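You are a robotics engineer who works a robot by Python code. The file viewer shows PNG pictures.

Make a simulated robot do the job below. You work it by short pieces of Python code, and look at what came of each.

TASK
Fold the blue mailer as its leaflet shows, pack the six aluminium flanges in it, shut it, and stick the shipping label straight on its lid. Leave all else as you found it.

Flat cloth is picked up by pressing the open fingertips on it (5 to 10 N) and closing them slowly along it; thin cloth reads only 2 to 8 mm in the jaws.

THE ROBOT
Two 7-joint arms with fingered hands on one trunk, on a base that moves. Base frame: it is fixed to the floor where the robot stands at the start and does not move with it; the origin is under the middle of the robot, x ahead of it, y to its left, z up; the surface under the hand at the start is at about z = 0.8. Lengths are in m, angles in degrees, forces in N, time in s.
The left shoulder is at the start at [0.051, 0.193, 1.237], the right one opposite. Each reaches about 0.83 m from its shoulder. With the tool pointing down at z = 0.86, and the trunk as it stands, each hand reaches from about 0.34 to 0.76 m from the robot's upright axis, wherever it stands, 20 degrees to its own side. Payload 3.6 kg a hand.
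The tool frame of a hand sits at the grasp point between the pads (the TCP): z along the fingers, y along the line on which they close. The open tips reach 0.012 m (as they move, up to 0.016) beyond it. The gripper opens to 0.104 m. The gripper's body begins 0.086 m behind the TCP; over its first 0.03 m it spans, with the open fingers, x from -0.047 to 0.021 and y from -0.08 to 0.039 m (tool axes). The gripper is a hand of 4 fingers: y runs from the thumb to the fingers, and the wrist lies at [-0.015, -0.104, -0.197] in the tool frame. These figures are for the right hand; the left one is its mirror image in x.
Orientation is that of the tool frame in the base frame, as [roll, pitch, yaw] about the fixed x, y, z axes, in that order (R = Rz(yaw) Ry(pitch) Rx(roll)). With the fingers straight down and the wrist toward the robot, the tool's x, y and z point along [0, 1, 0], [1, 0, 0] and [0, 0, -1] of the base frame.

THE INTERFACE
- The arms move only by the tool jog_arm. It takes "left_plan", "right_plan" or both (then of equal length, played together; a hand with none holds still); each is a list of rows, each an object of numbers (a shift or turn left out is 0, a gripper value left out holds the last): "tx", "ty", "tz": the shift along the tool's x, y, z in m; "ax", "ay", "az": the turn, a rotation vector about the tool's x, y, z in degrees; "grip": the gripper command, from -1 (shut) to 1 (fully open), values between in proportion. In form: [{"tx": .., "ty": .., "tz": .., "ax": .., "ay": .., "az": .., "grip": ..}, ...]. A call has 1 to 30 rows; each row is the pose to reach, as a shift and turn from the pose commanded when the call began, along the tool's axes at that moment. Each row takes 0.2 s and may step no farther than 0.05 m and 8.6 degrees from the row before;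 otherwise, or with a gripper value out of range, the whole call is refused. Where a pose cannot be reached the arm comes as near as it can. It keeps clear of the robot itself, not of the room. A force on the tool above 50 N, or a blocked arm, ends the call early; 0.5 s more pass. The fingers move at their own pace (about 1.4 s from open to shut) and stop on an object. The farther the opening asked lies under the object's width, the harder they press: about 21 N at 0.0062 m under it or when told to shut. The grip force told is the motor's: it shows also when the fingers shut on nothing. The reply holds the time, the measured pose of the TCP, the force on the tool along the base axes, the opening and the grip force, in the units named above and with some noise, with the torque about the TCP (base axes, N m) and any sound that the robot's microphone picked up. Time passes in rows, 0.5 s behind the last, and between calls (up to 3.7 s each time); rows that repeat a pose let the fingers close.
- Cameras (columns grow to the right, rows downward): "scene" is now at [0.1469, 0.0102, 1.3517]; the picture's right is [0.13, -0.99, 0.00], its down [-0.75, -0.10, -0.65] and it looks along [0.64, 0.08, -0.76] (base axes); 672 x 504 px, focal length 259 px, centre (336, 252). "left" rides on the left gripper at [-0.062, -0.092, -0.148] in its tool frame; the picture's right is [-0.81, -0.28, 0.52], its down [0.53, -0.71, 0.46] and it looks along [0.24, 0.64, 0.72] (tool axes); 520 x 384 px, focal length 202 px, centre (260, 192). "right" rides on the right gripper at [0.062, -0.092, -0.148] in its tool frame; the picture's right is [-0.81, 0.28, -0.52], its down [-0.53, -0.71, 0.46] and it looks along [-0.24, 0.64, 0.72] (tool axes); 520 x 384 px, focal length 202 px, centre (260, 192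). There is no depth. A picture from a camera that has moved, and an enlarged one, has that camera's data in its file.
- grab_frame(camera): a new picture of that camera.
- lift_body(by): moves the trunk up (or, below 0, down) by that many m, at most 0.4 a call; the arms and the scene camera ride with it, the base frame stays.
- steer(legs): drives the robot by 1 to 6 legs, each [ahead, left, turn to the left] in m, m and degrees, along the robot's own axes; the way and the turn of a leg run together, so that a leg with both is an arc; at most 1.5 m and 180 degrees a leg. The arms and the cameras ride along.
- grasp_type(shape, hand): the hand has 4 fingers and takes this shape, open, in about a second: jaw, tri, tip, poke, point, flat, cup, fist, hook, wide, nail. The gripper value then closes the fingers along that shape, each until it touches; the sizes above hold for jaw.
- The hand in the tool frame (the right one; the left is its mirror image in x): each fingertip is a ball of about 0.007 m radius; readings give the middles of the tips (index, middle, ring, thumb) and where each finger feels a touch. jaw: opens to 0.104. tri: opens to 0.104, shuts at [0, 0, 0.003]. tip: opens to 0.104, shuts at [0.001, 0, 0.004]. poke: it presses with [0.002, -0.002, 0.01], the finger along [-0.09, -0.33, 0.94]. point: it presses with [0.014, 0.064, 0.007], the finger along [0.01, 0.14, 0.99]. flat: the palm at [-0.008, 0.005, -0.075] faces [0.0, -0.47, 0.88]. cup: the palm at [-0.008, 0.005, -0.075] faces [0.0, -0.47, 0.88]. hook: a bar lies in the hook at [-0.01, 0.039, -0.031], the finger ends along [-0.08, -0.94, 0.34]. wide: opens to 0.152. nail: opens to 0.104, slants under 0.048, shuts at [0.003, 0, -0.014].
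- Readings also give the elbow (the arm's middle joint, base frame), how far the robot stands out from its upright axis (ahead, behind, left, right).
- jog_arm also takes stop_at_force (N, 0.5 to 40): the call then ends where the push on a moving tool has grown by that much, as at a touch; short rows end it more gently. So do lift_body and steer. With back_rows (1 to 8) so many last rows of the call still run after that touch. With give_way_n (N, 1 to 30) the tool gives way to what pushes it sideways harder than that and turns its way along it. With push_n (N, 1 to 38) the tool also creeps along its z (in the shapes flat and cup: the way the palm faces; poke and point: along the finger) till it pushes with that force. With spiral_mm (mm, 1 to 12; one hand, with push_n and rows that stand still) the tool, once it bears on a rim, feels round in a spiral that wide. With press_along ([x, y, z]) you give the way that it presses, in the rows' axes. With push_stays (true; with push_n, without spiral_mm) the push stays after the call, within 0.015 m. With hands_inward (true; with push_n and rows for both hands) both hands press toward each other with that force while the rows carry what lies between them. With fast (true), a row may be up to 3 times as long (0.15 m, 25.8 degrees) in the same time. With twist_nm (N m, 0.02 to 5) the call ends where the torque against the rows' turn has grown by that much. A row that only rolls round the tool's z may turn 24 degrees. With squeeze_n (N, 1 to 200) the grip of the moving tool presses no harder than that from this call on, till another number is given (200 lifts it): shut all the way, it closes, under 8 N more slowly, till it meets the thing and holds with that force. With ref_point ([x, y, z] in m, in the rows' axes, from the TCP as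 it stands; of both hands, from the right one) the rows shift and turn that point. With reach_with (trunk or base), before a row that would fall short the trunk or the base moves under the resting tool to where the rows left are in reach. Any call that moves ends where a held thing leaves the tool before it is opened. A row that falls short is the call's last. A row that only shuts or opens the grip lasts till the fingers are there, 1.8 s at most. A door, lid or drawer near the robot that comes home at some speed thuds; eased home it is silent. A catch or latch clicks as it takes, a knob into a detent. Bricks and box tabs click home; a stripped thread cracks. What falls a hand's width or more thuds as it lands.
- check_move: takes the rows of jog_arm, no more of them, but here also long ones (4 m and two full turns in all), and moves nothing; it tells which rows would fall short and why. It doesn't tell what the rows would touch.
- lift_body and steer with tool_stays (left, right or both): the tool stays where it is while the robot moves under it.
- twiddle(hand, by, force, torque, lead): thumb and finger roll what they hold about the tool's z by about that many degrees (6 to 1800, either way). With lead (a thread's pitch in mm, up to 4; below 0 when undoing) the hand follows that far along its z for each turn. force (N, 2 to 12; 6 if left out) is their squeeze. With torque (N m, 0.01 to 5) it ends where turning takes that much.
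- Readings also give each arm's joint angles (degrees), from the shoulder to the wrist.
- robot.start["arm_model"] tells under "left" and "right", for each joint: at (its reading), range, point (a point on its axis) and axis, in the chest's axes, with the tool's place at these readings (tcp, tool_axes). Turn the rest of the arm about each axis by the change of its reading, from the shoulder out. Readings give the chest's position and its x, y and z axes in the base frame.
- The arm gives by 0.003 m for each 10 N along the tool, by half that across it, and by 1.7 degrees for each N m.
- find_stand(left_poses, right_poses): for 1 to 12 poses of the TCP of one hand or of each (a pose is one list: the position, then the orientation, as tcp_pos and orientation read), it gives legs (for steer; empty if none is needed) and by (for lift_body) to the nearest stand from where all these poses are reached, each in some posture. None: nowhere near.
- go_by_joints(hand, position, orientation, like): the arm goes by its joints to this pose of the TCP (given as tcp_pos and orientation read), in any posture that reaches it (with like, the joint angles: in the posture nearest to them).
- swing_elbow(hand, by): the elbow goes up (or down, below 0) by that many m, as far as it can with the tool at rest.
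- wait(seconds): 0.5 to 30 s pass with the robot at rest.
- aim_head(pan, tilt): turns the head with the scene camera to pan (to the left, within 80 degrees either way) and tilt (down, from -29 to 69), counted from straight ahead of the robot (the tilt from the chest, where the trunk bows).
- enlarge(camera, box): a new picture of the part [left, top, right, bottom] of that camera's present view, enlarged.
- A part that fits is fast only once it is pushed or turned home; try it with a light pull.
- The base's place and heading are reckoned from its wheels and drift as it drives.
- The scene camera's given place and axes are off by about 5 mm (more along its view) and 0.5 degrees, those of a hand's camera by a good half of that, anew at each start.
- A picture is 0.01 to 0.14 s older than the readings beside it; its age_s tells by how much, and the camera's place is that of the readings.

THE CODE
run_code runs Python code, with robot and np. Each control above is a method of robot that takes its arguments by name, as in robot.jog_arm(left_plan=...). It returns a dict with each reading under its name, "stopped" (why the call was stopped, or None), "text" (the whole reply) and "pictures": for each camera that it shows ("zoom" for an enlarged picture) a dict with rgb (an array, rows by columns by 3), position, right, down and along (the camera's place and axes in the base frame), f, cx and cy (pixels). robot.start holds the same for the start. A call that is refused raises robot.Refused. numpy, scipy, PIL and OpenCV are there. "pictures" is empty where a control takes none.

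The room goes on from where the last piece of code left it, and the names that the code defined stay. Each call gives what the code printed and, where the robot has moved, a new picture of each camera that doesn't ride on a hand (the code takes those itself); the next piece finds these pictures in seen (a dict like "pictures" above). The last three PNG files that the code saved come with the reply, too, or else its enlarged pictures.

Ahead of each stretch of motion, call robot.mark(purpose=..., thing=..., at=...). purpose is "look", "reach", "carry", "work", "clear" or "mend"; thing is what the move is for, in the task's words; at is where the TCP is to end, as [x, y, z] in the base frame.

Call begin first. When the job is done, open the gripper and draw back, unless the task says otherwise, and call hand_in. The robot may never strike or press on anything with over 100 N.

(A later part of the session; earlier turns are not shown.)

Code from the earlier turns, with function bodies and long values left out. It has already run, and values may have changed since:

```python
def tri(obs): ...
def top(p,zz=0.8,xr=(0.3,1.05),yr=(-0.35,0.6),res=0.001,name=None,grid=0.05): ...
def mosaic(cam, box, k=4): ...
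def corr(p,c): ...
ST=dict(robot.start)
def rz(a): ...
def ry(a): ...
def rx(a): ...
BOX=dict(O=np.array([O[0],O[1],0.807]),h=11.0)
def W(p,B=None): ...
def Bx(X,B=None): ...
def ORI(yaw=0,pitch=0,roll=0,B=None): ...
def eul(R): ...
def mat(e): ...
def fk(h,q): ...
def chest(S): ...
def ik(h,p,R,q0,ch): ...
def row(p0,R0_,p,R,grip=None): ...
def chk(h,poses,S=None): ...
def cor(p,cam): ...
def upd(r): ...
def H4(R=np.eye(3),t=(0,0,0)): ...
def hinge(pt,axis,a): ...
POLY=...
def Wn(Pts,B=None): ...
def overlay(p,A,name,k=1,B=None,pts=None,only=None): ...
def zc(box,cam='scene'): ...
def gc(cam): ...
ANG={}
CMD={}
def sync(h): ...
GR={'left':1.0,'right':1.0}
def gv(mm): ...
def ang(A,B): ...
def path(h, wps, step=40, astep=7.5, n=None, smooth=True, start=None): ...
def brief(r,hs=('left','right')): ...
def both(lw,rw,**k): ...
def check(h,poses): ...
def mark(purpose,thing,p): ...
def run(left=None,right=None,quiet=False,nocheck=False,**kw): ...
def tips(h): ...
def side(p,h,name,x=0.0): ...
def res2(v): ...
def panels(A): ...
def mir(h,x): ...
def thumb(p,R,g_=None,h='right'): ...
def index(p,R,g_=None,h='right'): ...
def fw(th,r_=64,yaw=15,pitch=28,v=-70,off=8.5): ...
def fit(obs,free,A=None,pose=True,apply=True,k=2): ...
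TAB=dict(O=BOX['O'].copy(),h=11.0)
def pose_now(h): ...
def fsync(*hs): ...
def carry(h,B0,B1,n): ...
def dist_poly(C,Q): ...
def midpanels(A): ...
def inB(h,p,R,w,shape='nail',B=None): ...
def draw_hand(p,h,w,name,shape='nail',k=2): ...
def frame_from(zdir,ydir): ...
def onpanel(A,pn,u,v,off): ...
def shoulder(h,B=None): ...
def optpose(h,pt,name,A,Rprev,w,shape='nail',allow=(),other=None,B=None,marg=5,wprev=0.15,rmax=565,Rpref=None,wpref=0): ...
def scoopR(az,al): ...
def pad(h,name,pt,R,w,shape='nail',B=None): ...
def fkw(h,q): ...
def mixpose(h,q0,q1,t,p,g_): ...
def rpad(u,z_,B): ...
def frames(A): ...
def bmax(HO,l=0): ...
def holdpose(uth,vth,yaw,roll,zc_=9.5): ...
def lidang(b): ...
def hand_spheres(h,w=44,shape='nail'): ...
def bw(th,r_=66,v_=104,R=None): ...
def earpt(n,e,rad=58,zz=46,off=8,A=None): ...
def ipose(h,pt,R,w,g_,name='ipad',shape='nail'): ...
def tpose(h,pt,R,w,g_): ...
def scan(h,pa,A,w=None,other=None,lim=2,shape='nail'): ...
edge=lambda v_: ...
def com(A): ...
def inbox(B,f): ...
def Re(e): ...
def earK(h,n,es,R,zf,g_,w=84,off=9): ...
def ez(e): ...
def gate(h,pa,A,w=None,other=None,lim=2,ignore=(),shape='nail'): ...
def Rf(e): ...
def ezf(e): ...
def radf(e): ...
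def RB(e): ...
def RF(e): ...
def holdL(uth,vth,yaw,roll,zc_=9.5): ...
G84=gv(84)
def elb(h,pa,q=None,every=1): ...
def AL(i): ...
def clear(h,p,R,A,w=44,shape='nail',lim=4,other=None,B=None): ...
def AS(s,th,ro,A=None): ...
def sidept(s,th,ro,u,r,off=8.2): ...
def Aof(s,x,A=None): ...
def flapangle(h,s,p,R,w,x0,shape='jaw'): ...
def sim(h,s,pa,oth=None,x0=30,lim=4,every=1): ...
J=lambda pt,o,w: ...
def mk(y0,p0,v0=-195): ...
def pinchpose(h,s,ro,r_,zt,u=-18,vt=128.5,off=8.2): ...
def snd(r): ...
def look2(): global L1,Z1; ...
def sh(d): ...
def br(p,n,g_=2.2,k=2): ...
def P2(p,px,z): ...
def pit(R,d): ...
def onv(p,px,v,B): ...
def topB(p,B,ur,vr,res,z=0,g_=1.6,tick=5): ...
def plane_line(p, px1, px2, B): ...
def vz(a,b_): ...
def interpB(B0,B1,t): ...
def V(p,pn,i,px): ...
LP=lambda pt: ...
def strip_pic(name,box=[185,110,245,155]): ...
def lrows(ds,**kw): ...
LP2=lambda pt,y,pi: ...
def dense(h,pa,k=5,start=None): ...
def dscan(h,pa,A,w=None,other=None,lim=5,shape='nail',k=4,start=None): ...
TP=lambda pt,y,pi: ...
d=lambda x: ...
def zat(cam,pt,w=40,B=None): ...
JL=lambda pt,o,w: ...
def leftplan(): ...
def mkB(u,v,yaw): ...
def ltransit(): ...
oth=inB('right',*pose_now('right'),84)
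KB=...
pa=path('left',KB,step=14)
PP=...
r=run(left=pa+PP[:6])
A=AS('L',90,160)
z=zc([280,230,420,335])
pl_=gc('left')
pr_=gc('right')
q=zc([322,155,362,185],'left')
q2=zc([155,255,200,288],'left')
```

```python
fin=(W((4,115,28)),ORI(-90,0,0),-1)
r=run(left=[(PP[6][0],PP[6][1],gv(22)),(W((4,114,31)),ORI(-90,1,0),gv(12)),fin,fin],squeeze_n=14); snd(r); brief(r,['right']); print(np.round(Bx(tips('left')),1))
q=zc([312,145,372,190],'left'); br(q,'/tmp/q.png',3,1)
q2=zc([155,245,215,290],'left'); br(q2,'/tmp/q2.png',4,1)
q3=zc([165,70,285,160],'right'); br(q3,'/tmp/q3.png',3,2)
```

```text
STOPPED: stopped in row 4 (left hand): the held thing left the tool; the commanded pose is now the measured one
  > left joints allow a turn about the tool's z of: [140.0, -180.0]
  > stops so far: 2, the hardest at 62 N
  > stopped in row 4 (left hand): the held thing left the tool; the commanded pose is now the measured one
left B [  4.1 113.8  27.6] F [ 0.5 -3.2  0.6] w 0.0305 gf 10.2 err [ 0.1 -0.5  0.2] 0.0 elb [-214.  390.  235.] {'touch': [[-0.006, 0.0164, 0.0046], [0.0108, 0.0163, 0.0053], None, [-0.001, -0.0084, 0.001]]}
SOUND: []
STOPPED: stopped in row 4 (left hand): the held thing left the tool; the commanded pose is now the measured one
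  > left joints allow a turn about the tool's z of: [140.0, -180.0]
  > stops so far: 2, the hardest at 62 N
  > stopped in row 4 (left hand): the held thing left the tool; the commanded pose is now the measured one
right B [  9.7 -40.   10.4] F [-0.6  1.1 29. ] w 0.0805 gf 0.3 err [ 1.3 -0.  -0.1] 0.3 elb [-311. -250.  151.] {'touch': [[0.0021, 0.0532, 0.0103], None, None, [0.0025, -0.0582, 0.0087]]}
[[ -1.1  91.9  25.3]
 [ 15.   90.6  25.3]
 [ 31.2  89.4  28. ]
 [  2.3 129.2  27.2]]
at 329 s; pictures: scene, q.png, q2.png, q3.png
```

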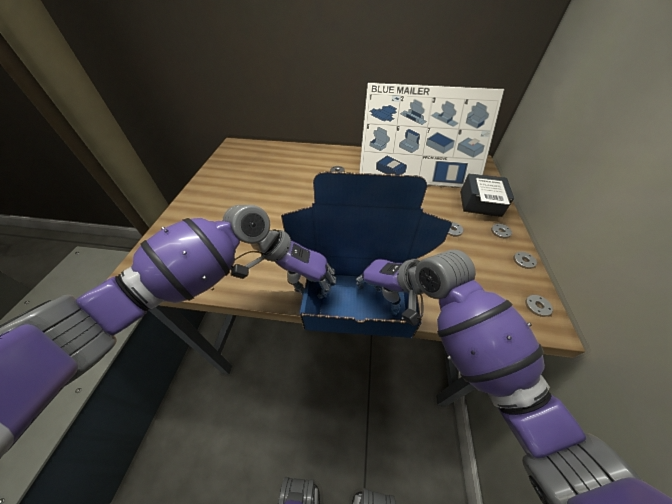

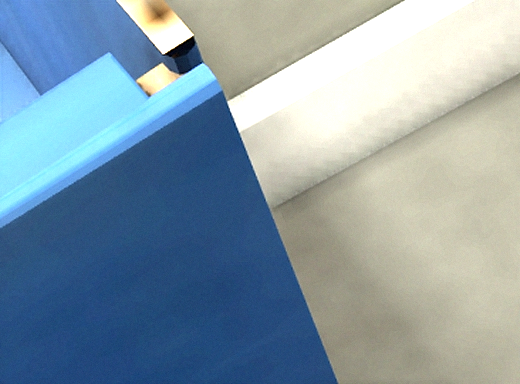

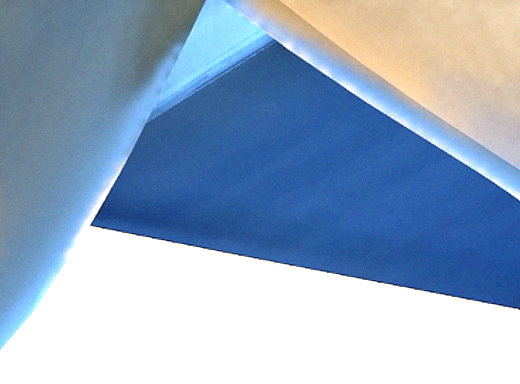

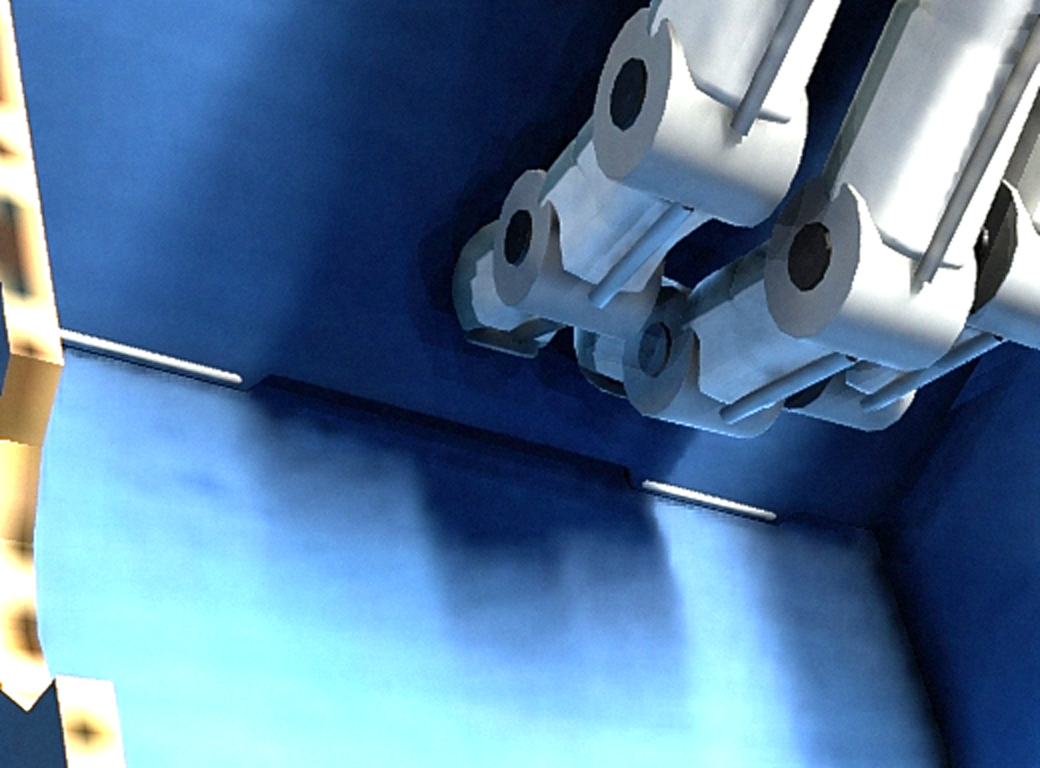

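```python
fsync('left'); GR['left']=0
r=run(left=[(W((4,115,28)),ORI(-90,0,0),-1)]*3,squeeze_n=200,nocheck=True); snd(r); brief(r,['right']); print(np.round(Bx(tips('left')),1))
q=zc([312,135,372,180],'left'); br(q,'/tmp/q.png',3,1)
q3=zc([165,60,285,150],'right'); br(q3,'/tmp/q3.png',3,2)
```

```text
> left joints allow a turn about the tool's z of: [140.0, -180.0]
  > stops so far: 2, the hardest at 62 N
left B [  3.2 114.1  29.3] F [-0.8 -7.2  4.2] w 0.0263 gf 18.8 err [-0.8 -0.9  1.3] 0.7 elb [-214.  387.  236.] {'mean force': [1.26, -7.57, 3.26], 'touch': [[-0.0059, 0.0182, 0.006], [0.0112, 0.018, 0.0051], [0.0276, 0.0175, 0.003], [-0.0009, -0.0073, 0.0006]]}
SOUND: []
  > left joints allow a turn about the tool's z of: [140.0, -180.0]
  > stops so far: 2, the hardest at 62 N
right B [  9.5 -40.2  10.4] F [ 0.2  1.3 28.1] w 0.0804 gf 0.5 err [ 1.2 -0.2 -0.1] 0.4 elb [-311. -250.  151.] {'mean force': [-1.44, 0.71, 28.16], 'touch': [[0.002, 0.0528, 0.0098], None, None, [0.0026, -0.0583, 0.0091]]}
[[ -2.5  91.8  25.2]
 [ 14.1  91.2  25.7]
 [ 32.   92.1  29.3]
 [  2.7 126.9  28.4]]
at 330 s; pictures: scene, q.png, q3.png
```

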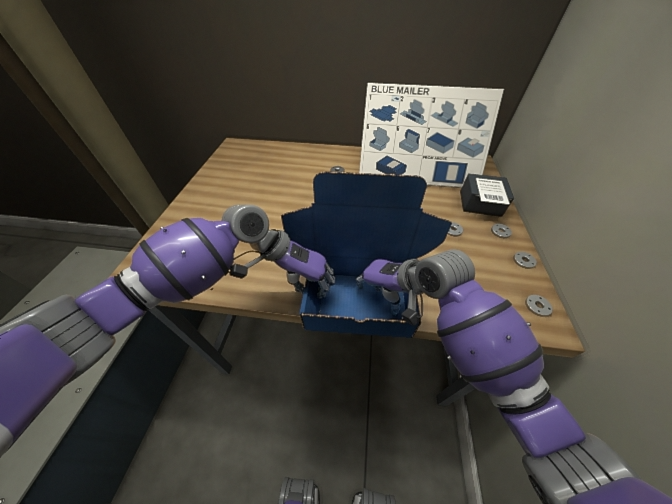

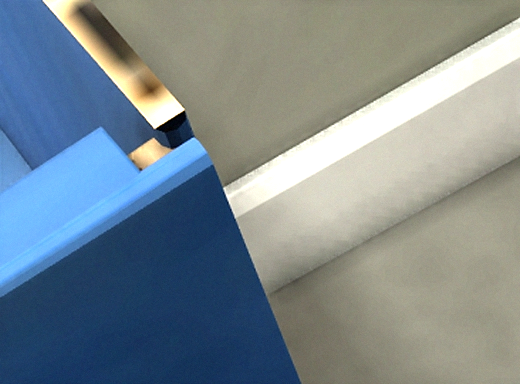

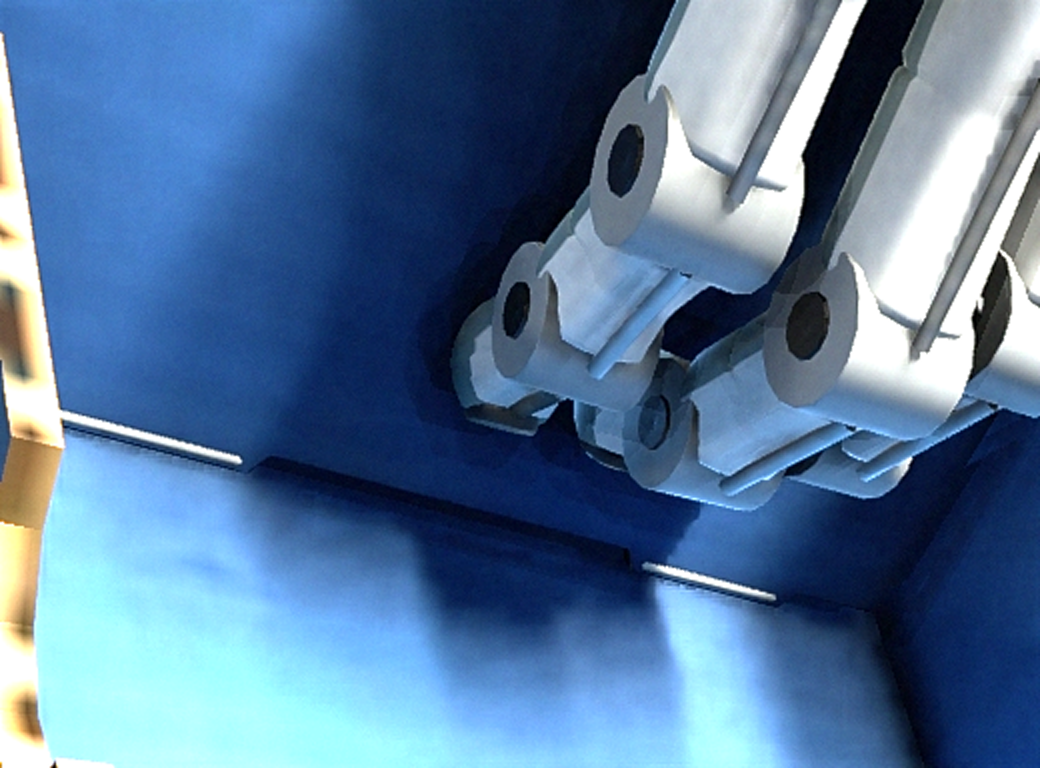

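```python
def aboutpt(pt,R1,d=(0,0,0),p0=None,R0_=None,h='left'):
    p0,R0_=CMD[h]; P=W(pt); return P+R1@R0_.T@(p0-P)+rz(BOX['h'])@np.array(d,float)/1000,R1
pa=[aboutpt((3,120,28),ORI(-90,pi,0),(0,0,dz))+(-1,) for pi,dz in((2,0),(4,0.3),(6,0.5),(6,0.5))]
r=run(left=pa,nocheck=True); snd(r); brief(r,['right']); print(np.round(Bx(tips('left')),1))
q=zc([312,135,372,180],'left'); br(q,'/tmp/q.png',3,1)
q3=zc([165,60,285,150],'right'); br(q3,'/tmp/q3.png',3,2)
```

```text
> left joints allow a turn about the tool's z of: [140.0, -180.0]
  > stops so far: 2, the hardest at 62 N
left B [  3.6 116.9  28.6] F [-0.8 -5.5  1. ] w 0.0243 gf 21.2 err [-0.4  1.9 -0.4] 0.3 elb [-225.  397.  231.] {'touch': [[-0.0059, 0.0156, 0.0038], [0.0113, 0.0162, 0.0042], [0.0283, 0.0153, 0.0009], [-0.0003, -0.0055, 0.0006]]}
SOUND: []
  > left joints allow a turn about the tool's z of: [140.0, -180.0]
  > stops so far: 2, the hardest at 62 N
right B [  9.7 -40.1  10.4] F [-1.9  0.8 28.4] w 0.0805 gf 0.4 err [ 1.3 -0.1 -0.1] 0.4 elb [-311. -250.  151.] {'touch': [[0.0021, 0.0532, 0.0099], None, None, [0.0031, -0.058, 0.0093]]}
[[ -2.7  95.8  26.9]
 [ 14.6  94.8  26.9]
 [ 31.8  96.6  31.1]
 [  2.4 127.2  27.8]]
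at 331 s; pictures: scene, q.png, q3.png
```

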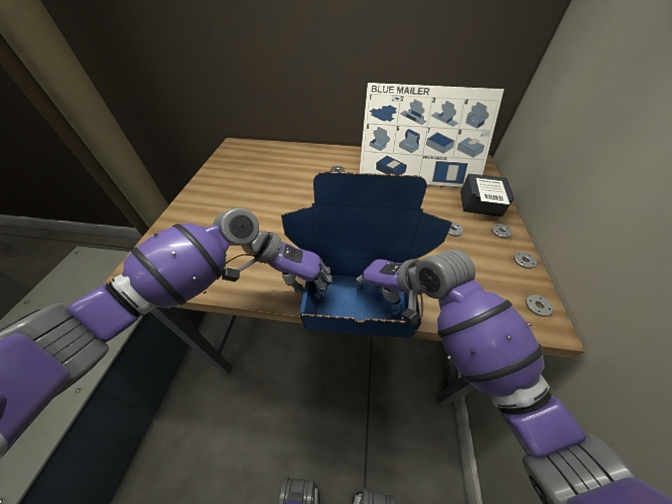

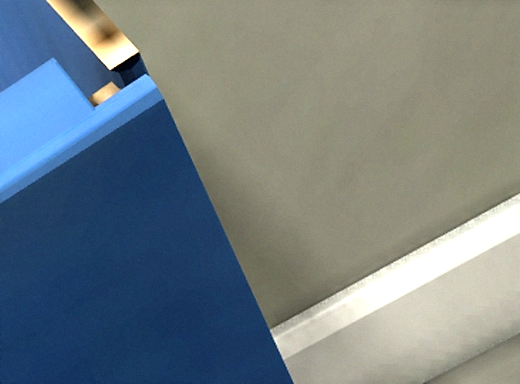

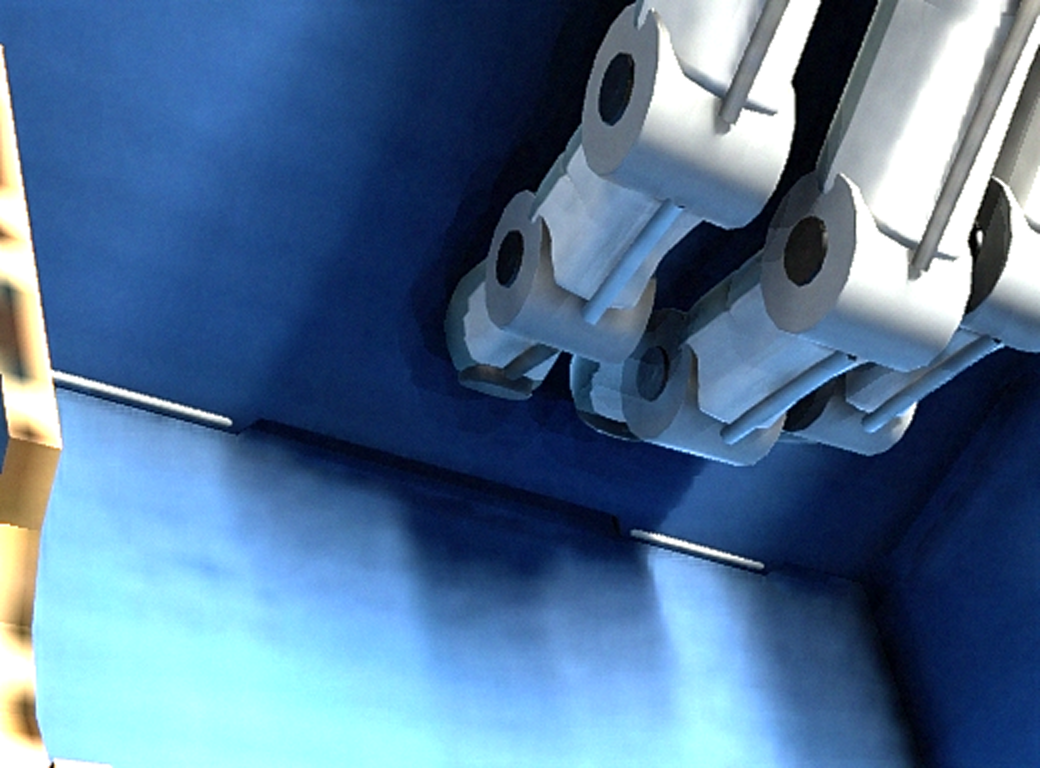

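```python
pa=[aboutpt((3,120,28),ORI(-90,pi,0),(0,dv,dz))+(-1,) for pi,dv,dz in((8.5,0.5,0.3),(11,1,0.6),(14,1.5,1),(14,1.5,1))]
r=run(left=pa,nocheck=True); snd(r); brief(r,['right']); print(np.round(Bx(tips('left')),1))
q=zat('left',(-74,114,76),50); br(q,'/tmp/q.png',3,1)
q3=zc([165,60,285,150],'right'); br(q3,'/tmp/q3.png',3,2)
```

```text
> left joints allow a turn about the tool's z of: [130.0, -180.0]
  > stops so far: 2, the hardest at 62 N
left B [  3.2 121.7  27.4] F [-1.9  0.2 -0.2] w 0.0164 gf 21.2 err [-0.8  5.  -3.3] 0.5 elb [-234.  398.  219.] {'touch': [[-0.0057, 0.0095, 0.002], [0.011, 0.0093, 0.0007], [0.0272, 0.0106, -0.0029], [-0.0011, -0.0011, 0.001]]}
SOUND: []
  > left joints allow a turn about the tool's z of: [130.0, -180.0]
  > stops so far: 2, the hardest at 62 N
right B [  9.9 -40.   10.4] F [-1.3  0.2 27.5] w 0.0805 gf 0.6 err [ 1.6  0.  -0.1] 0.3 elb [-311. -250.  151.] {'touch': [[0.0025, 0.0533, 0.0098], None, None, [0.0036, -0.0577, 0.0087]]}
[[ -2.7 109.   27.3]
 [ 14.3 107.7  28.2]
 [ 30.  106.   32.3]
 [  2.2 127.5  25.9]]
at 332 s; pictures: scene, q.png, q3.png
```

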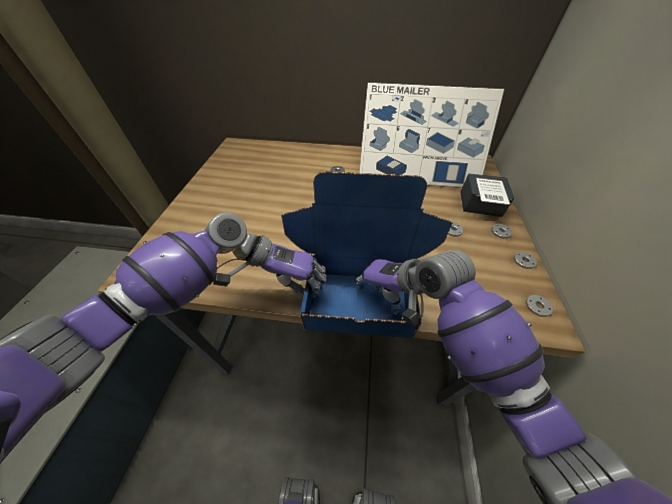

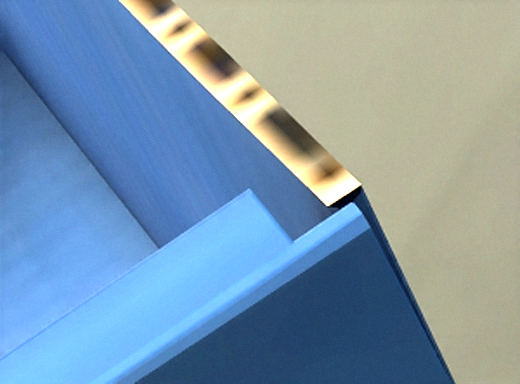

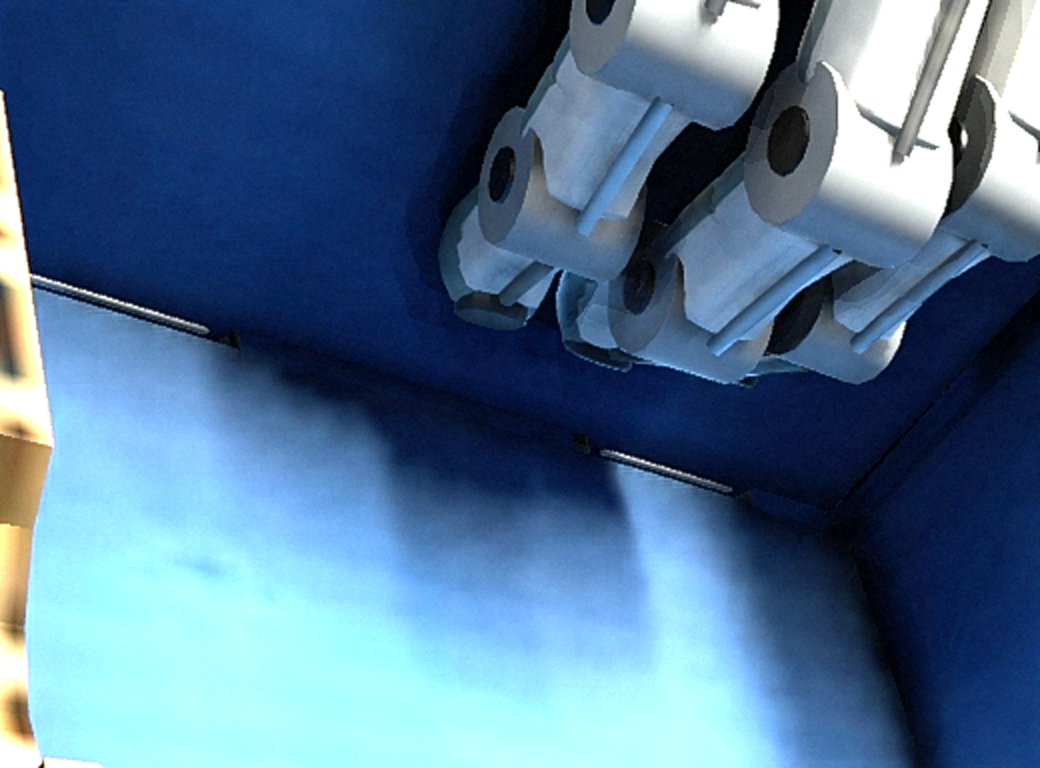

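```python
fsync('left')
pa=[aboutpt((3,117.7,26.5),ORI(-90,pi,0),(0,dv,dz))+(-1,) for pi,dv,dz in((10,-1,-0.5),(5,-2,-1),(0,-2,-1.5),(-5,-2,-2),(-5,-2,-2))]
r=run(left=pa,nocheck=True); snd(r); brief(r,['right']); print(np.round(Bx(tips('left')),1))
q=zat('left',(-74,114,76),50); br(q,'/tmp/q.png',3,1)
q3=zc([165,60,285,150],'right'); br(q3,'/tmp/q3.png',3,2)
```

```text
> left joints allow a turn about the tool's z of: [140.0, -180.0]
  > heard: click, click
  > stops so far: 2, the hardest at 62 N
left B [  3.9 117.7  29.2] F [-3.3  1.1  2.1] w 0.0111 gf 21.3 err [-0.1  1.   2.6] 0.6 elb [-204.  387.  238.] {'touch': [[-0.0056, 0.0064, 0.004], [0.0109, 0.007, 0.0029], None, [-0.001, -0.0031, 0.0016]]}
SOUND: ['heard: click, click']
  > left joints allow a turn about the tool's z of: [140.0, -180.0]
  > heard: click, click
  > stops so far: 2, the hardest at 62 N
right B [  9.7 -40.   10.4] F [-0.1  0.5 28. ] w 0.0805 gf 0.9 err [ 1.3 -0.  -0.1] 0.4 elb [-311. -250.  151.] {'touch': [[0.0024, 0.0532, 0.0097], None, None, [0.0035, -0.0582, 0.0093]]}
[[ -1.1 107.8  25.8]
 [ 15.1 106.3  25.1]
 [ 31.4 104.2  29.1]
 [  3.4 125.9  28.9]]
at 334 s; pictures: scene, q.png, q3.png
```

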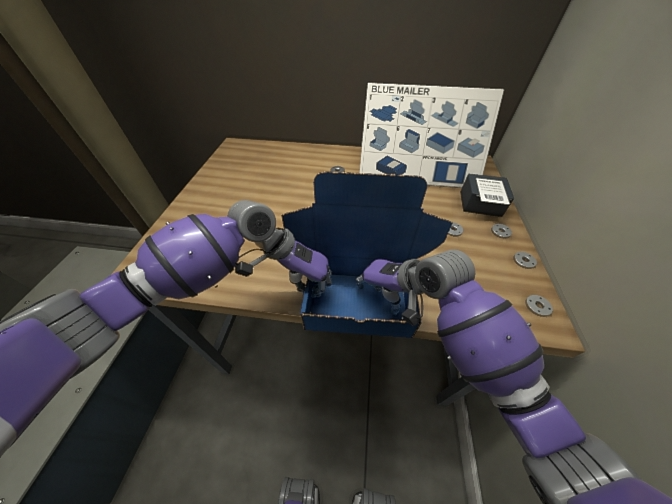

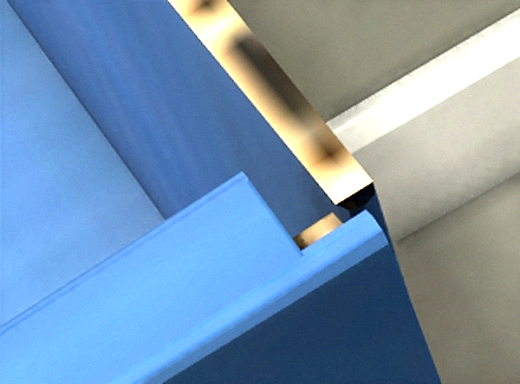

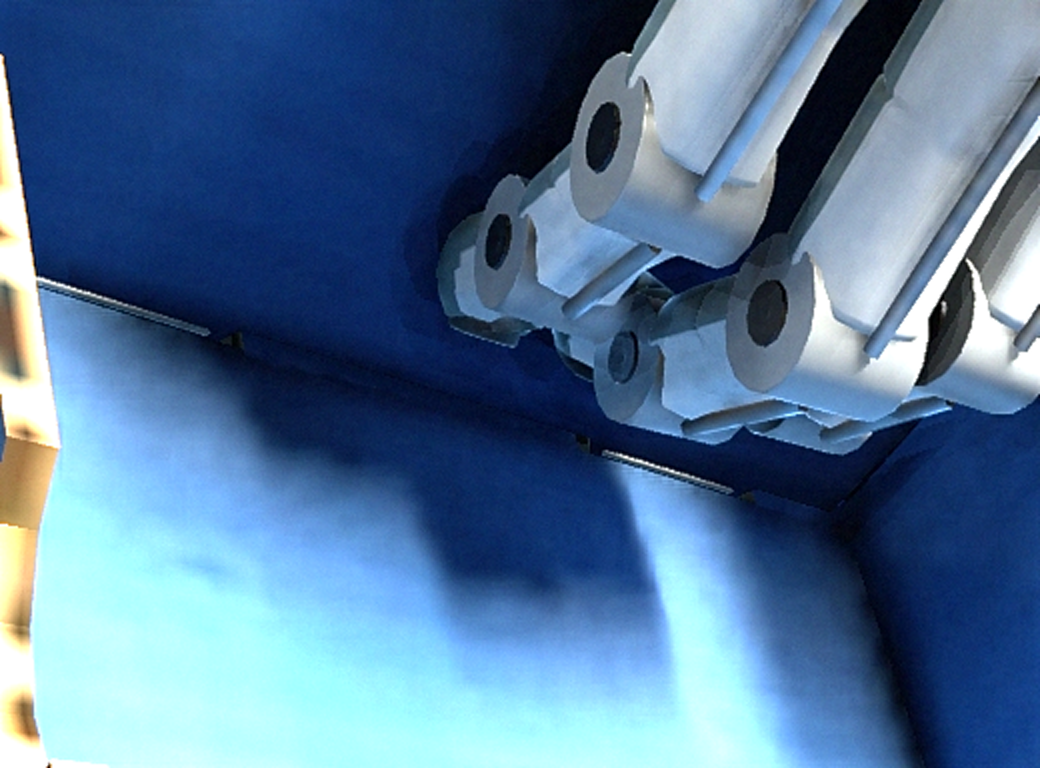

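```python
pa=[aboutpt((3,116.5,27),ORI(-90,pi,0),(0,dv,dz))+(-1,) for pi,dv,dz in((-9,-0.5,-0.3),(-13,-1,-0.6))]
print(clear('left',*pa[-1][:2],AS('L',90,180),10,'jaw',lim=4))
A1=dict(AS('L',90,180)); A1.update(rL=80,iL=100,rR=80,iR=100); ANG.update(A1)
p,R=pose_now('right')
for du in(0,6,12,18): print(du,clear('right',p+rz(BOX['h'])@np.array([du,0,7])/1000,R,A1,84,lim=12))
```

```text
{'tdist/eBL': 3, 'tprox/eBL': 3, 'tpad/eBL': 4, 'tdist/sL': 3, 'tprox/sL': 2, 'tpad/sL': 3, 'midpad/iL': -2, 'ringpad/iL': -1, 'ipad/iL': -2}
0 {'tpad/base': 7, 'ipad/base': 7, 'tpad/table': 9, 'ipad/table': 9}
6 {'tpad/base': 7, 'ipad/base': 7, 'tpad/table': 9, 'ipad/table': 9}
12 {'tpad/base': 7, 'ipad/base': 7, 'ring/b': 8, 'ring/l': 10, 'tpad/table': 9, 'ipad/table': 9}
18 {'tpad/base': 7, 'ipad/base': 7, 'imid/b': 9, 'idist/b': 9, 'ring/b': 2, 'ipad/b': 12, 'ring/l': 4, 'palm/l': 7, 'tpad/table': 9, 'ipad/table': 9}
at 334 s; pictures: none, as the robot has not moved
```

```python
pa=[aboutpt((3,116.5,27),ORI(-90,pi,0),(0,dv,dz))+(-1,) for pi,dv,dz in((-8,-0.5,-0.3),(-11,-1,-0.3),(-11,-1,0.5),(-11,-1,1.2))]
r=run(left=pa[:2],nocheck=True); snd(r)
q3=zc([165,60,285,150],'right'); br(q3,'/tmp/q3.png',3,1)
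CMD['right']=[p-np.array([0,0,.0083]),R]
pr=[(p+rz(BOX['h'])@np.array(d_)/1000,R,G84) for d_ in((0,0,5),(12,0,9))]
mark('carry','blue mailer',W((114,115,28)))
r=run(left=pa[2:],right=pr,nocheck=True); snd(r)
x0=np.array(ST['robot x, y, heading'])
r=upd(robot.steer(legs=[[0.11,0,0]])); brief(r); snd(r); x1=np.array(ST['robot x, y, heading']); print(x0,x1,ST['stands out'])
BOX['O']=BOX['O']+np.r_[(x1-x0)[:2],0]; BOX['h']+=x1[2]-x0[2]
fsync('left','right')
z=zc([220,160,510,378]); overlay(z,A1,'/tmp/z.png',2); pr_=gc('right'); overlay(pr_,A1,'/tmp/r.png',2)
```

```text
> left joints allow a turn about the tool's z of: [140.0, -180.0]
  > stops so far: 2, the hardest at 62 N
left B [  4.9 118.5  29.3] F [-1.3  2.3  1.9] w 0.0102 gf 21.3 err [0.9 2.7 3. ] 0.4 elb [-196.  378.  240.] {'touch': [[-0.005, 0.0063, 0.0041], [0.011, 0.006, 0.003], None, [-0.0012, -0.0039, 0.0007]]}
SOUND: []
  > left joints allow a turn about the tool's z of: [150.0, -180.0]
  > right joints allow a turn about the tool's z of: [80.0, -170.0]
  > stops so far: 2, the hardest at 62 N
left B [  4.7 116.1  28.8] F [ 1.6 -1.   3.3] w 0.0093 gf 21.2 err [0.7 0.3 1. ] 0.5 elb [-194.  377.  242.] {'touch': [[-0.0048, 0.0069, 0.0041], [0.0119, 0.0066, 0.0036], None, [-0.0003, -0.003, 0.0008]]}
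right B [ 21.  -43.1  11.2] F [ 0.4 -0.2 -0.3] w 0.0811 gf 0.1 err [-1.2 -2.6 -8. ] 0.4 elb [-299. -248.  151.] {}
SOUND: []
  > stops so far: 2, the hardest at 62 N
left B [113.1 110.4  28.9] F [-0.9  0.5  3.9] w 0.0095 gf 21.1 err [109.1  -5.4   1.1] 0.5 elb [-87. 369. 238.] {'touch': [[-0.0059, 0.0061, 0.0033], [0.0124, 0.0073, 0.0038], [0.0272, 0.0077, -0.0002], [-0.0011, -0.0035, 0.0008]]}
right B [128.3 -50.9  11.9] F [ 0.3 -0.9  0.4] w 0.0817 gf 0.0 err [106.1 -10.3  -7.3] 0.4 elb [-194. -255.  155.] {}
SOUND: []
[-0.0332  0.0829 11.1   ] [ 0.0785  0.1001 11.    ] [0.525, 0.26, 0.438, 0.342]
at 337 s; pictures: scene, q3.png, z.png, r.png
```

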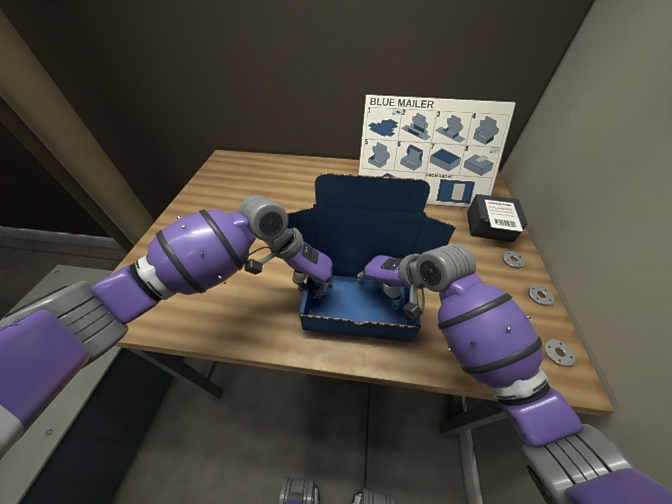

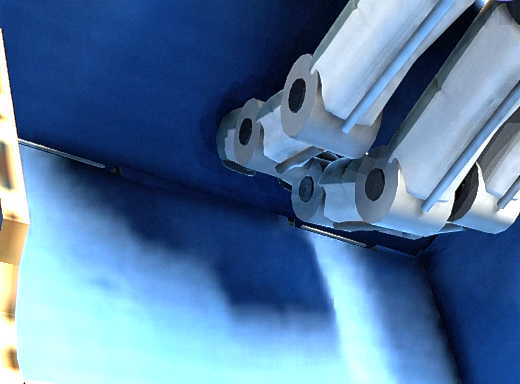

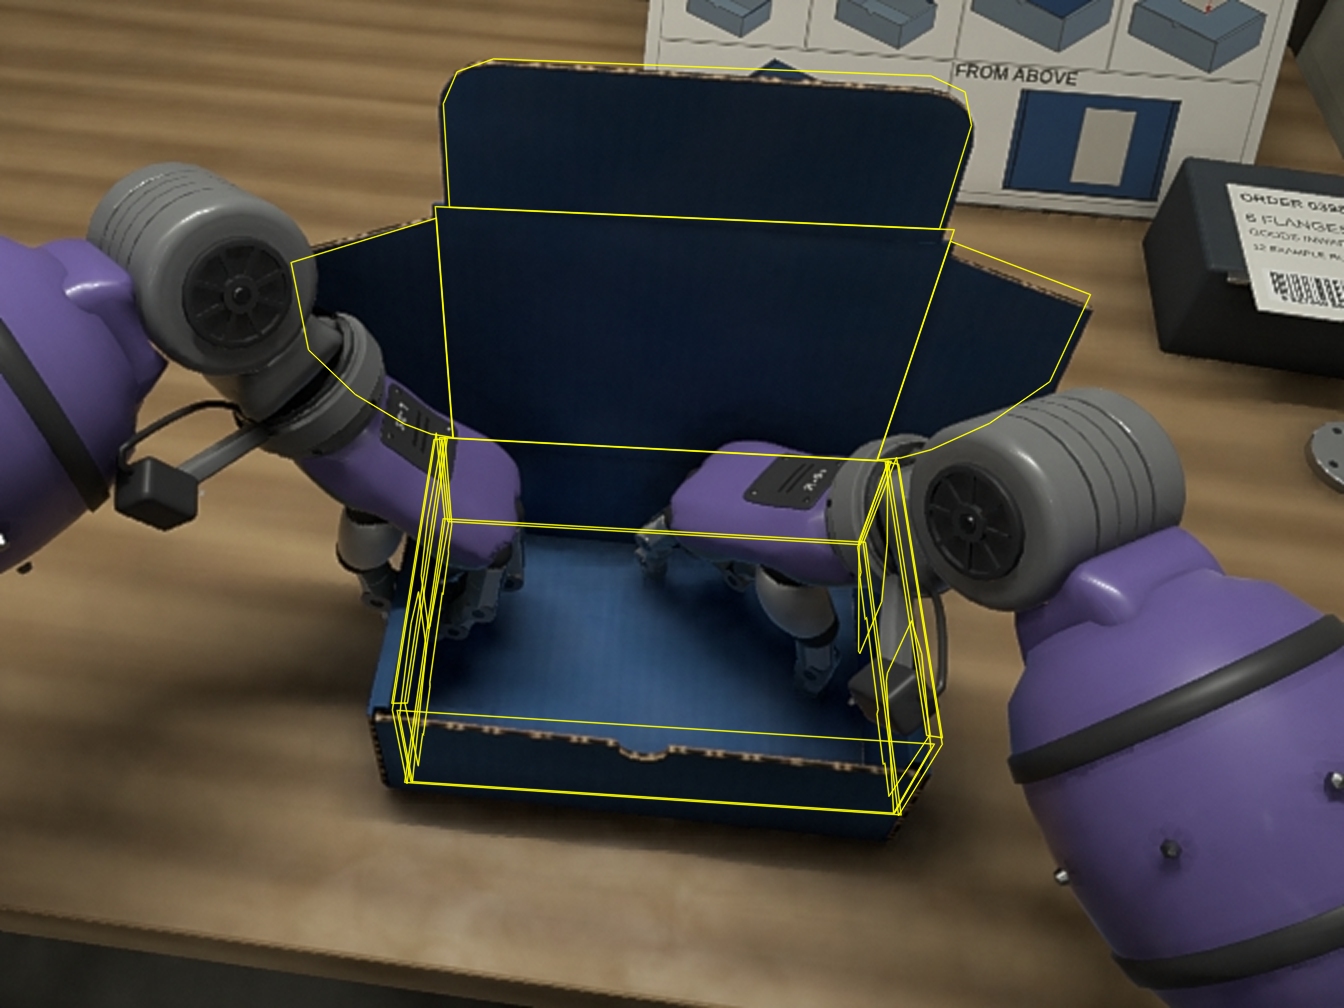

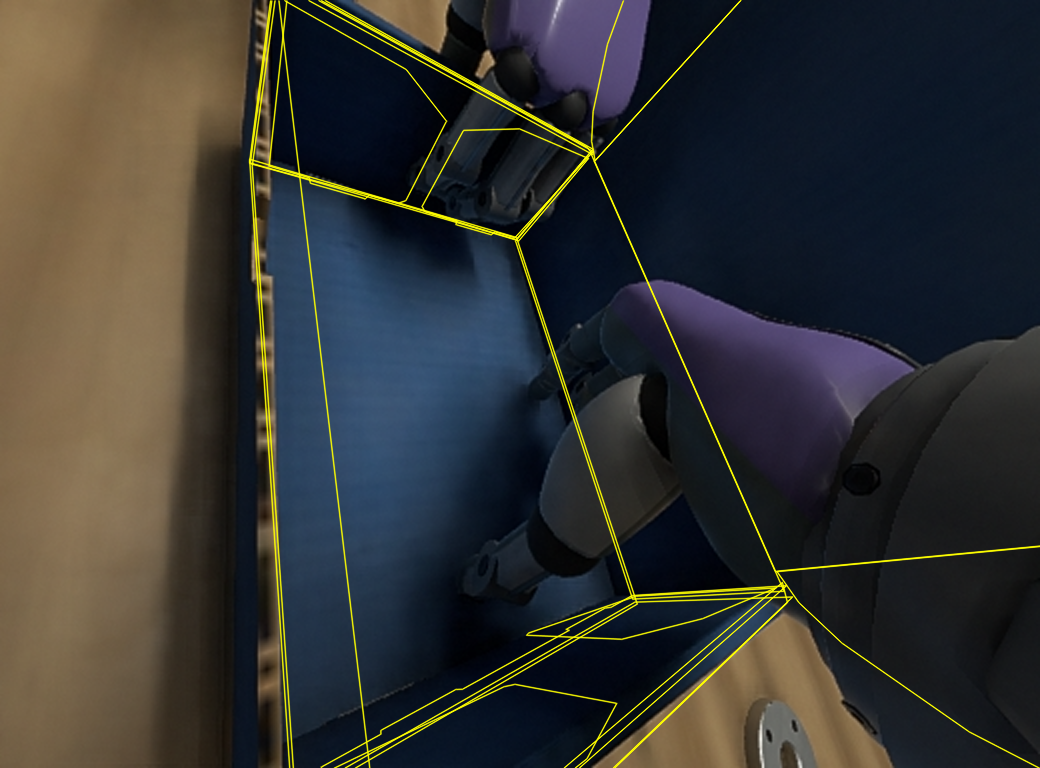

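```python
obs=[V(z,'f',2,(378,716)),V(z,'sL',1,(371,712)),V(z,'sL',0,(388,785)),V(z,'sR',0,(892,838)),V(z,'sR',1,(932,777)),V(z,'l',2,(435,207)),V(z,'l',1,(952,243))]
B,a=fit(obs,['l'],A=dict(A1,sL=89,sR=89),apply=False); print(Bx(B['O'],TAB)); BOX.update(B); A1.update(l=a['l'],sL=89,sR=89); ANG.update(A1)
print(POLY['wL'],POLY['t'])
print(np.round(midpanels(A1)['wL'],1),np.round(midpanels(A1)['t'],1))
N,C,Rr=hand_spheres('right',84,'nail')
for n in dict.fromkeys(N): print(n,C[N==n].round().tolist(),Rr[N==n].round().tolist())
print(np.round(Bx(tips('left')),1),np.round(Bx(tips('right')),1))
```

```text
shift [-7.7  4.1  0. ] h 12.34 {'l': np.float64(-3.5)} res mm [ 0.7 -0.4  0.3  0.9  1.5  1.3 -3.   1.3 -0.9 -2.2 -0.2 -0.6  1.6  0.2]
[35.422  -8.5463  0.    ]
[(152, 107), (155, 118), (163, 131), (185, 153), (216, 171.5), (269.5, 171.5), (293, 107)] [(299, -101), (348, -101), (362, -95), (368, -81), (368, 81), (362, 95), (348, 101), (299, 101)]
[[ 77.  108.   74.7]
 [ 76.2 119.   77.7]
 [ 75.5 132.1  85.9]
 [ 74.7 154.2 108.1]
 [ 74.8 172.8 139.5]
 [ 77.6 172.8 193.4]
 [ 84.5 108.  216.7]] [[  84.9 -101.9  222.8]
 [  89.  -101.9  272. ]
 [  90.2  -95.9  286.1]
 [  90.7  -81.7  292.2]
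 [  90.7   81.7  292.2]
 [  90.2   95.9  286.1]
 [  89.   101.9  272. ]
 [  84.9  101.9  222.8]]
ipad [[1.0, 49.0, 4.0]] [7.0]
idist [[1.0, 54.0, -12.0]] [8.0]
imid [[4.0, 50.0, -38.0], [3.0, 51.0, -32.0], [3.0, 51.0, -27.0], [2.0, 52.0, -22.0], [2.0, 53.0, -17.0], [1.0, 54.0, -12.0]] [8.0, 8.0, 8.0, 8.0, 8.0, 8.0]
iprox [[8.0, 32.0, -79.0], [7.0, 35.0, -73.0], [7.0, 37.0, -67.0], [6.0, 40.0, -61.0], [5.0, 42.0, -55.0], [5.0, 45.0, -49.0], [4.0, 47.0, -44.0], [4.0, 50.0, -38.0]] [8.0, 8.0, 8.0, 8.0, 8.0, 8.0, 8.0, 8.0]
tpad [[1.0, -50.0, 3.0]] [7.0]
tdist [[1.0, -58.0, -19.0], [1.0, -56.0, -14.0], [1.0, -54.0, -8.0]] [8.0, 8.0, 8.0]
tprox [[2.0, -46.0, -56.0], [2.0, -48.0, -48.0], [2.0, -50.0, -41.0], [1.0, -53.0, -34.0], [1.0, -55.0, -27.0], [1.0, -58.0, -19.0]] [10.0, 10.0, 10.0, 10.0, 10.0, 10.0]
tbulge [[3.0, -34.0, -87.0], [2.0, -38.0, -77.0], [2.0, -42.0, -66.0]] [17.0, 17.0, 17.0]
mid [[-10.0, 28.0, -78.0], [-10.0, 28.0, -72.0], [-10.0, 29.0, -66.0], [-10.0, 29.0, -60.0], [-10.0, 30.0, -54.0], [-10.0, 30.0, -49.0], [-10.0, 30.0, -43.0], [-10.0, 31.0, -37.0], [-10.0, 31.0, -31.0], [-10.0, 31.0, -31.0], [-10.0, 25.0, -31.0], [-10.0, 20.0, -31.0], [-10.0, 14.0, -31.0], [-10.0, 9.0, -31.0], [-10.0, 3.0, -31.0], [-10.0, 3.0, -31.0], [-10.0, 1.0, -36.0], [-10.0, -1.0, -40.0], [-10.0, -3.0, -45.0], [-10.0, -5.0, -50.0]] [8.0, 8.0, 8.0, 8.0, 8.0, 8.0, 8.0, 8.0, 8.0, 8.0, 8.0, 8.0, 8.0, 8.0, 8.0, 7.0, 7.0, 7.0, 7.0, 7.0]
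ring [[-27.0, 28.0, -82.0], [-27.0, 28.0, -75.0], [-27.0, 29.0, -69.0], [-27.0, 29.0, -63.0], [-27.0, 30.0, -57.0], [-27.0, 30.0, -50.0], [-27.0, 31.0, -44.0], [-27.0, 31.0, -38.0], [-27.0, 31.0, -38.0], [-27.0, 25.0, -38.0], [-27.0, 20.0, -38.0], [-27.0, 14.0, -38.0], [-27.0, 9.0, -38.0], [-27.0, 3.0, -38.0], [-27.0, 3.0, -38.0], [-27.0, 1.0, -43.0], [-27.0, -1.0, -48.0], [-27.0, -3.0, -52.0], [-27.0, -5.0, -57.0]] [8.0, 8.0, 8.0, 8.0, 8.0, 8.0, 8.0, 8.0, 8.0, 8.0, 8.0, 8.0, 8.0, 8.0, 7.0, 7.0, 7.0, 7.0, 7.0]
palm [[7.0, 17.0, -86.0], [6.0, 7.0, -92.0], [6.0, -4.0, -98.0], [5.0, -14.0, -104.0], [4.0, -24.0, -110.0], [3.0, -35.0, -116.0], [3.0, -45.0, -122.0], [-10.0, 17.0, -86.0], [-10.0, 7.0, -92.0], [-10.0, -4.0, -98.0], [-10.0, -14.0, -104.0], [-11.0, -24.0, -110.0], [-11.0, -35.0, -116.0], [-11.0, -45.0, -122.0], [-28.0, 17.0, -86.0], [-28.0, 7.0, -92.0], [-27.0, -4.0, -98.0], [-27.0, -14.0, -104.0], [-26.0, -24.0, -110.0], [-26.0, -35.0, -116.0], [-25.0, -45.0, -122.0]] [15.0, 15.0, 15.0, 15.0, 15.0, 15.0, 15.0, 15.0, 15.0, 15.0, 15.0, 15.0, 15.0, 15.0, 15.0, 15.0, 15.0, 15.0, 15.0, 15.0, 15.0]
cuff [[-15.0, -58.0, -137.0], [-15.0, -69.0, -152.0], [-15.0, -80.0, -166.0]] [38.0, 38.0, 38.0]
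wrist [[-15.0, -104.0, -197.0]] [55.0]
cam [[64.0, -98.0, -156.0], [52.0, -92.0, -160.0], [40.0, -85.0, -165.0]] [19.0, 19.0, 19.0]
[[ -1.6 107.5  24.1]
 [ 14.2 107.3  23.8]
 [ 30.6 105.9  26.8]
 [  1.9 127.2  28. ]] [[ 55.5  -2.    8. ]
 [ 28.  -48.6  59.7]
 [ 38.6 -60.   70.1]
 [ -4.1 -83.    8. ]]
at 337 s; pictures: none, as the robot has not moved
```

```python
def gaps(h,p,R,A,keys=('b','l','wR','wL','iR','iL','rR','rL','t','f'),w=84,shape='nail',lim=14):
    c=clear(h,p,R,A,w,shape,lim=lim); return {k:v for k,v in c.items() if k.split('/')[1] in keys}
for yaw,roll,ut,vt in((70,-4,8,-62),(70,-12,0,-62),(70,6,8,-62),(80,-8,10,-60),(80,-14,0,-60),(62,-16,-6,-66)):
    pH,RH=holdpose(ut,vt,yaw,roll,7); N,C,Rr=inB('right',pH,RH,84)
    print(yaw,roll,'idx',C[N=='ipad'][0].round(),'cuff',C[N=='cuff'][1].round(),'wr',C[N=='wrist'][0].round(),gaps('right',pH,RH,A1),check('right',[(pH,RH)])[:40])
```

```text
70 -4 idx [42. 31.  6.] cuff [  6. -82. 162.] wr [  -9. -114.  208.] {'ring/b': 9, 'ring/l': 11, 'palm/l': 10} every row is in reach
70 -12 idx [34. 31.  6.] cuff [-22. -74. 162.] wr [ -43. -104.  206.] {} every row is in reach
70 6 idx [42. 31.  6.] cuff [ 32. -91. 159.] wr [  24. -126.  204.] {'ring/b': 0, 'palm/b': 5, 'ring/l': 0, 'wrist/l': 6, 'palm/l': -5, 'cuff/l': 8, 'wrist/t': 12, 'wrist/wR': 3, 'cuff/wR': 14} every row is in reach
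80 -8 idx [27. 37.  6.] cuff [  1. -78. 162.] wr [ -11. -111.  207.] {} every row is in reach
80 -14 idx [17. 37.  6.] cuff [-25. -75. 161.] wr [ -42. -108.  205.] {} every row is in reach
62 -16 idx [40. 21.  6.] cuff [-39. -70. 160.] wr [-67. -95. 204.] {} every row is in reach
at 337 s; pictures: scene
```

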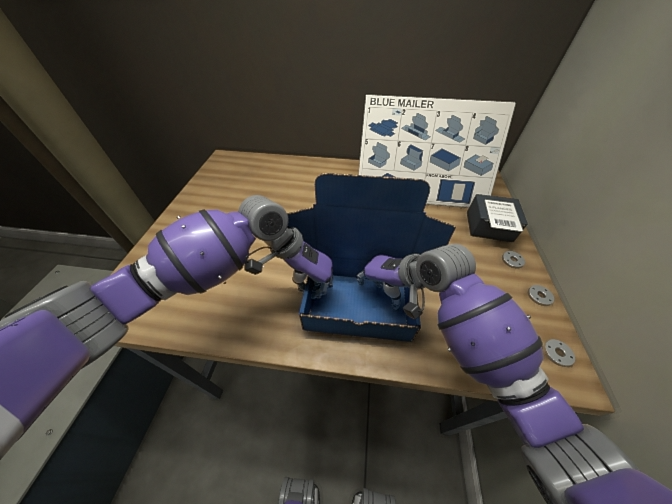

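```python
def wingpose(h,th,w,A,s_=88,b_=45,elev=25,yaw=0,du=0,shape='jaw',off=8.2):
    sg=1 if h=='left' else -1; k='wL' if sg>0 else 'wR'
    a_=dict(A); a_[k]=th
    P=onpanel(a_,k,151.5+s_,sg*(106.5+b_),off)+np.array([du,0,0])
    R=ORI(yaw*sg,0,-sg*(90-elev))
    if (rz(BOX['h']).T@R[:,2])[1]*sg>0: R=ORI(yaw*sg,0,sg*(90-elev))
    return ipose(h,P,R,w,gv(w),name='tpad',shape=shape)
for th,w in((0,50),(45,56),(90,58),(115,50),(136,30)):
    k=wingpose('left',th,w,A1); N,C,Rr=inB('left',k[0],k[1],w,'jaw')
    print(th,'th',C[N=='tpad'][0].round(),'idx',C[N=='ipad'][0].round(),'ring',C[N=='ringpad'][0].round(),'wr',C[N=='wrist'][0].round(),clear('left',k[0],k[1],dict(A1,wL=th),w,'jaw',lim=5))
for yaw,roll,ut,vt in((80,12,-8,-40),(80,10,-2,-40),(76,12,-10,-45),(84,10,-2,-40)):
    pH,RH=holdpose(ut,vt,yaw,roll,7); N,C,Rr=inB('right',pH,RH,84)
    print(yaw,roll,'idx',C[N=='ipad'][0].round(),'cuff',C[N=='cuff'][1].round(),'wr',C[N=='wrist'][0].round(),gaps('right',pH,RH,A1),check('right',[(pH,RH)])[:40])
```

```text
0 th [ 90. 153. 162.] idx [155. 150. 167.] ring [155. 169. 138.] wr [ 19. 341. 233.] {'tdist/wL': -9, 'tprox/wL': -11, 'tpad/wL': 0}
45 th [ 55. 145. 164.] idx [126. 143. 168.] ring [127. 162. 140.] wr [-13. 334. 234.] {'tdist/wL': 3, 'tpad/wL': 0}
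90 th [ 36. 116. 165.] idx [109. 113. 169.] ring [109. 132. 141.] wr [-31. 304. 235.] {'tpad/wL': 0}
115 th [ 37.  96. 165.] idx [102.  93. 169.] ring [102. 112. 141.] wr [-34. 284. 235.] {'tpad/wL': 0}
136 th [ 44.  80. 165.] idx [ 89.  78. 169.] ring [ 89.  97. 140.] wr [-37. 269. 235.] {'idist/l': 3, 'ipad/l': -1, 'imid/l': 3, 'ringpad/l': 1, 'mid/l': 4, 'midpad/l': 0, 'tpad/wL': 0}
80 12 idx [ 9. 57.  6.] cuff [ 36. -67. 155.] wr [  39. -103.  199.] {'wrist/l': -11, 'palm/l': 12, 'cuff/l': 6, 'wrist/t': -5, 'wrist/wR': -11} every row is in reach
80 10 idx [15. 57.  6.] cuff [ 37. -66. 157.] wr [  38. -102.  201.] {'palm/b': 13, 'wrist/l': -11, 'palm/l': 9, 'cuff/l': 6, 'wrist/t': -5, 'wrist/wR': -10} every row is in reach
76 12 idx [14. 51.  6.] cuff [ 32. -75. 155.] wr [  32. -111.  199.] {'palm/b': 13, 'wrist/l': -5, 'palm/l': 10, 'cuff/l': 10, 'wrist/t': 2, 'wrist/wR': -5} every row is in reach
84 10 idx [ 8. 58.  6.] cuff [ 38. -64. 157.] wr [ 43. -99. 201.] {'wrist/l': -15, 'palm/l': 13, 'cuff/l': 3, 'wrist/t': -9, 'wrist/wR': -14} every row is in reach
at 337 s; pictures: scene
```

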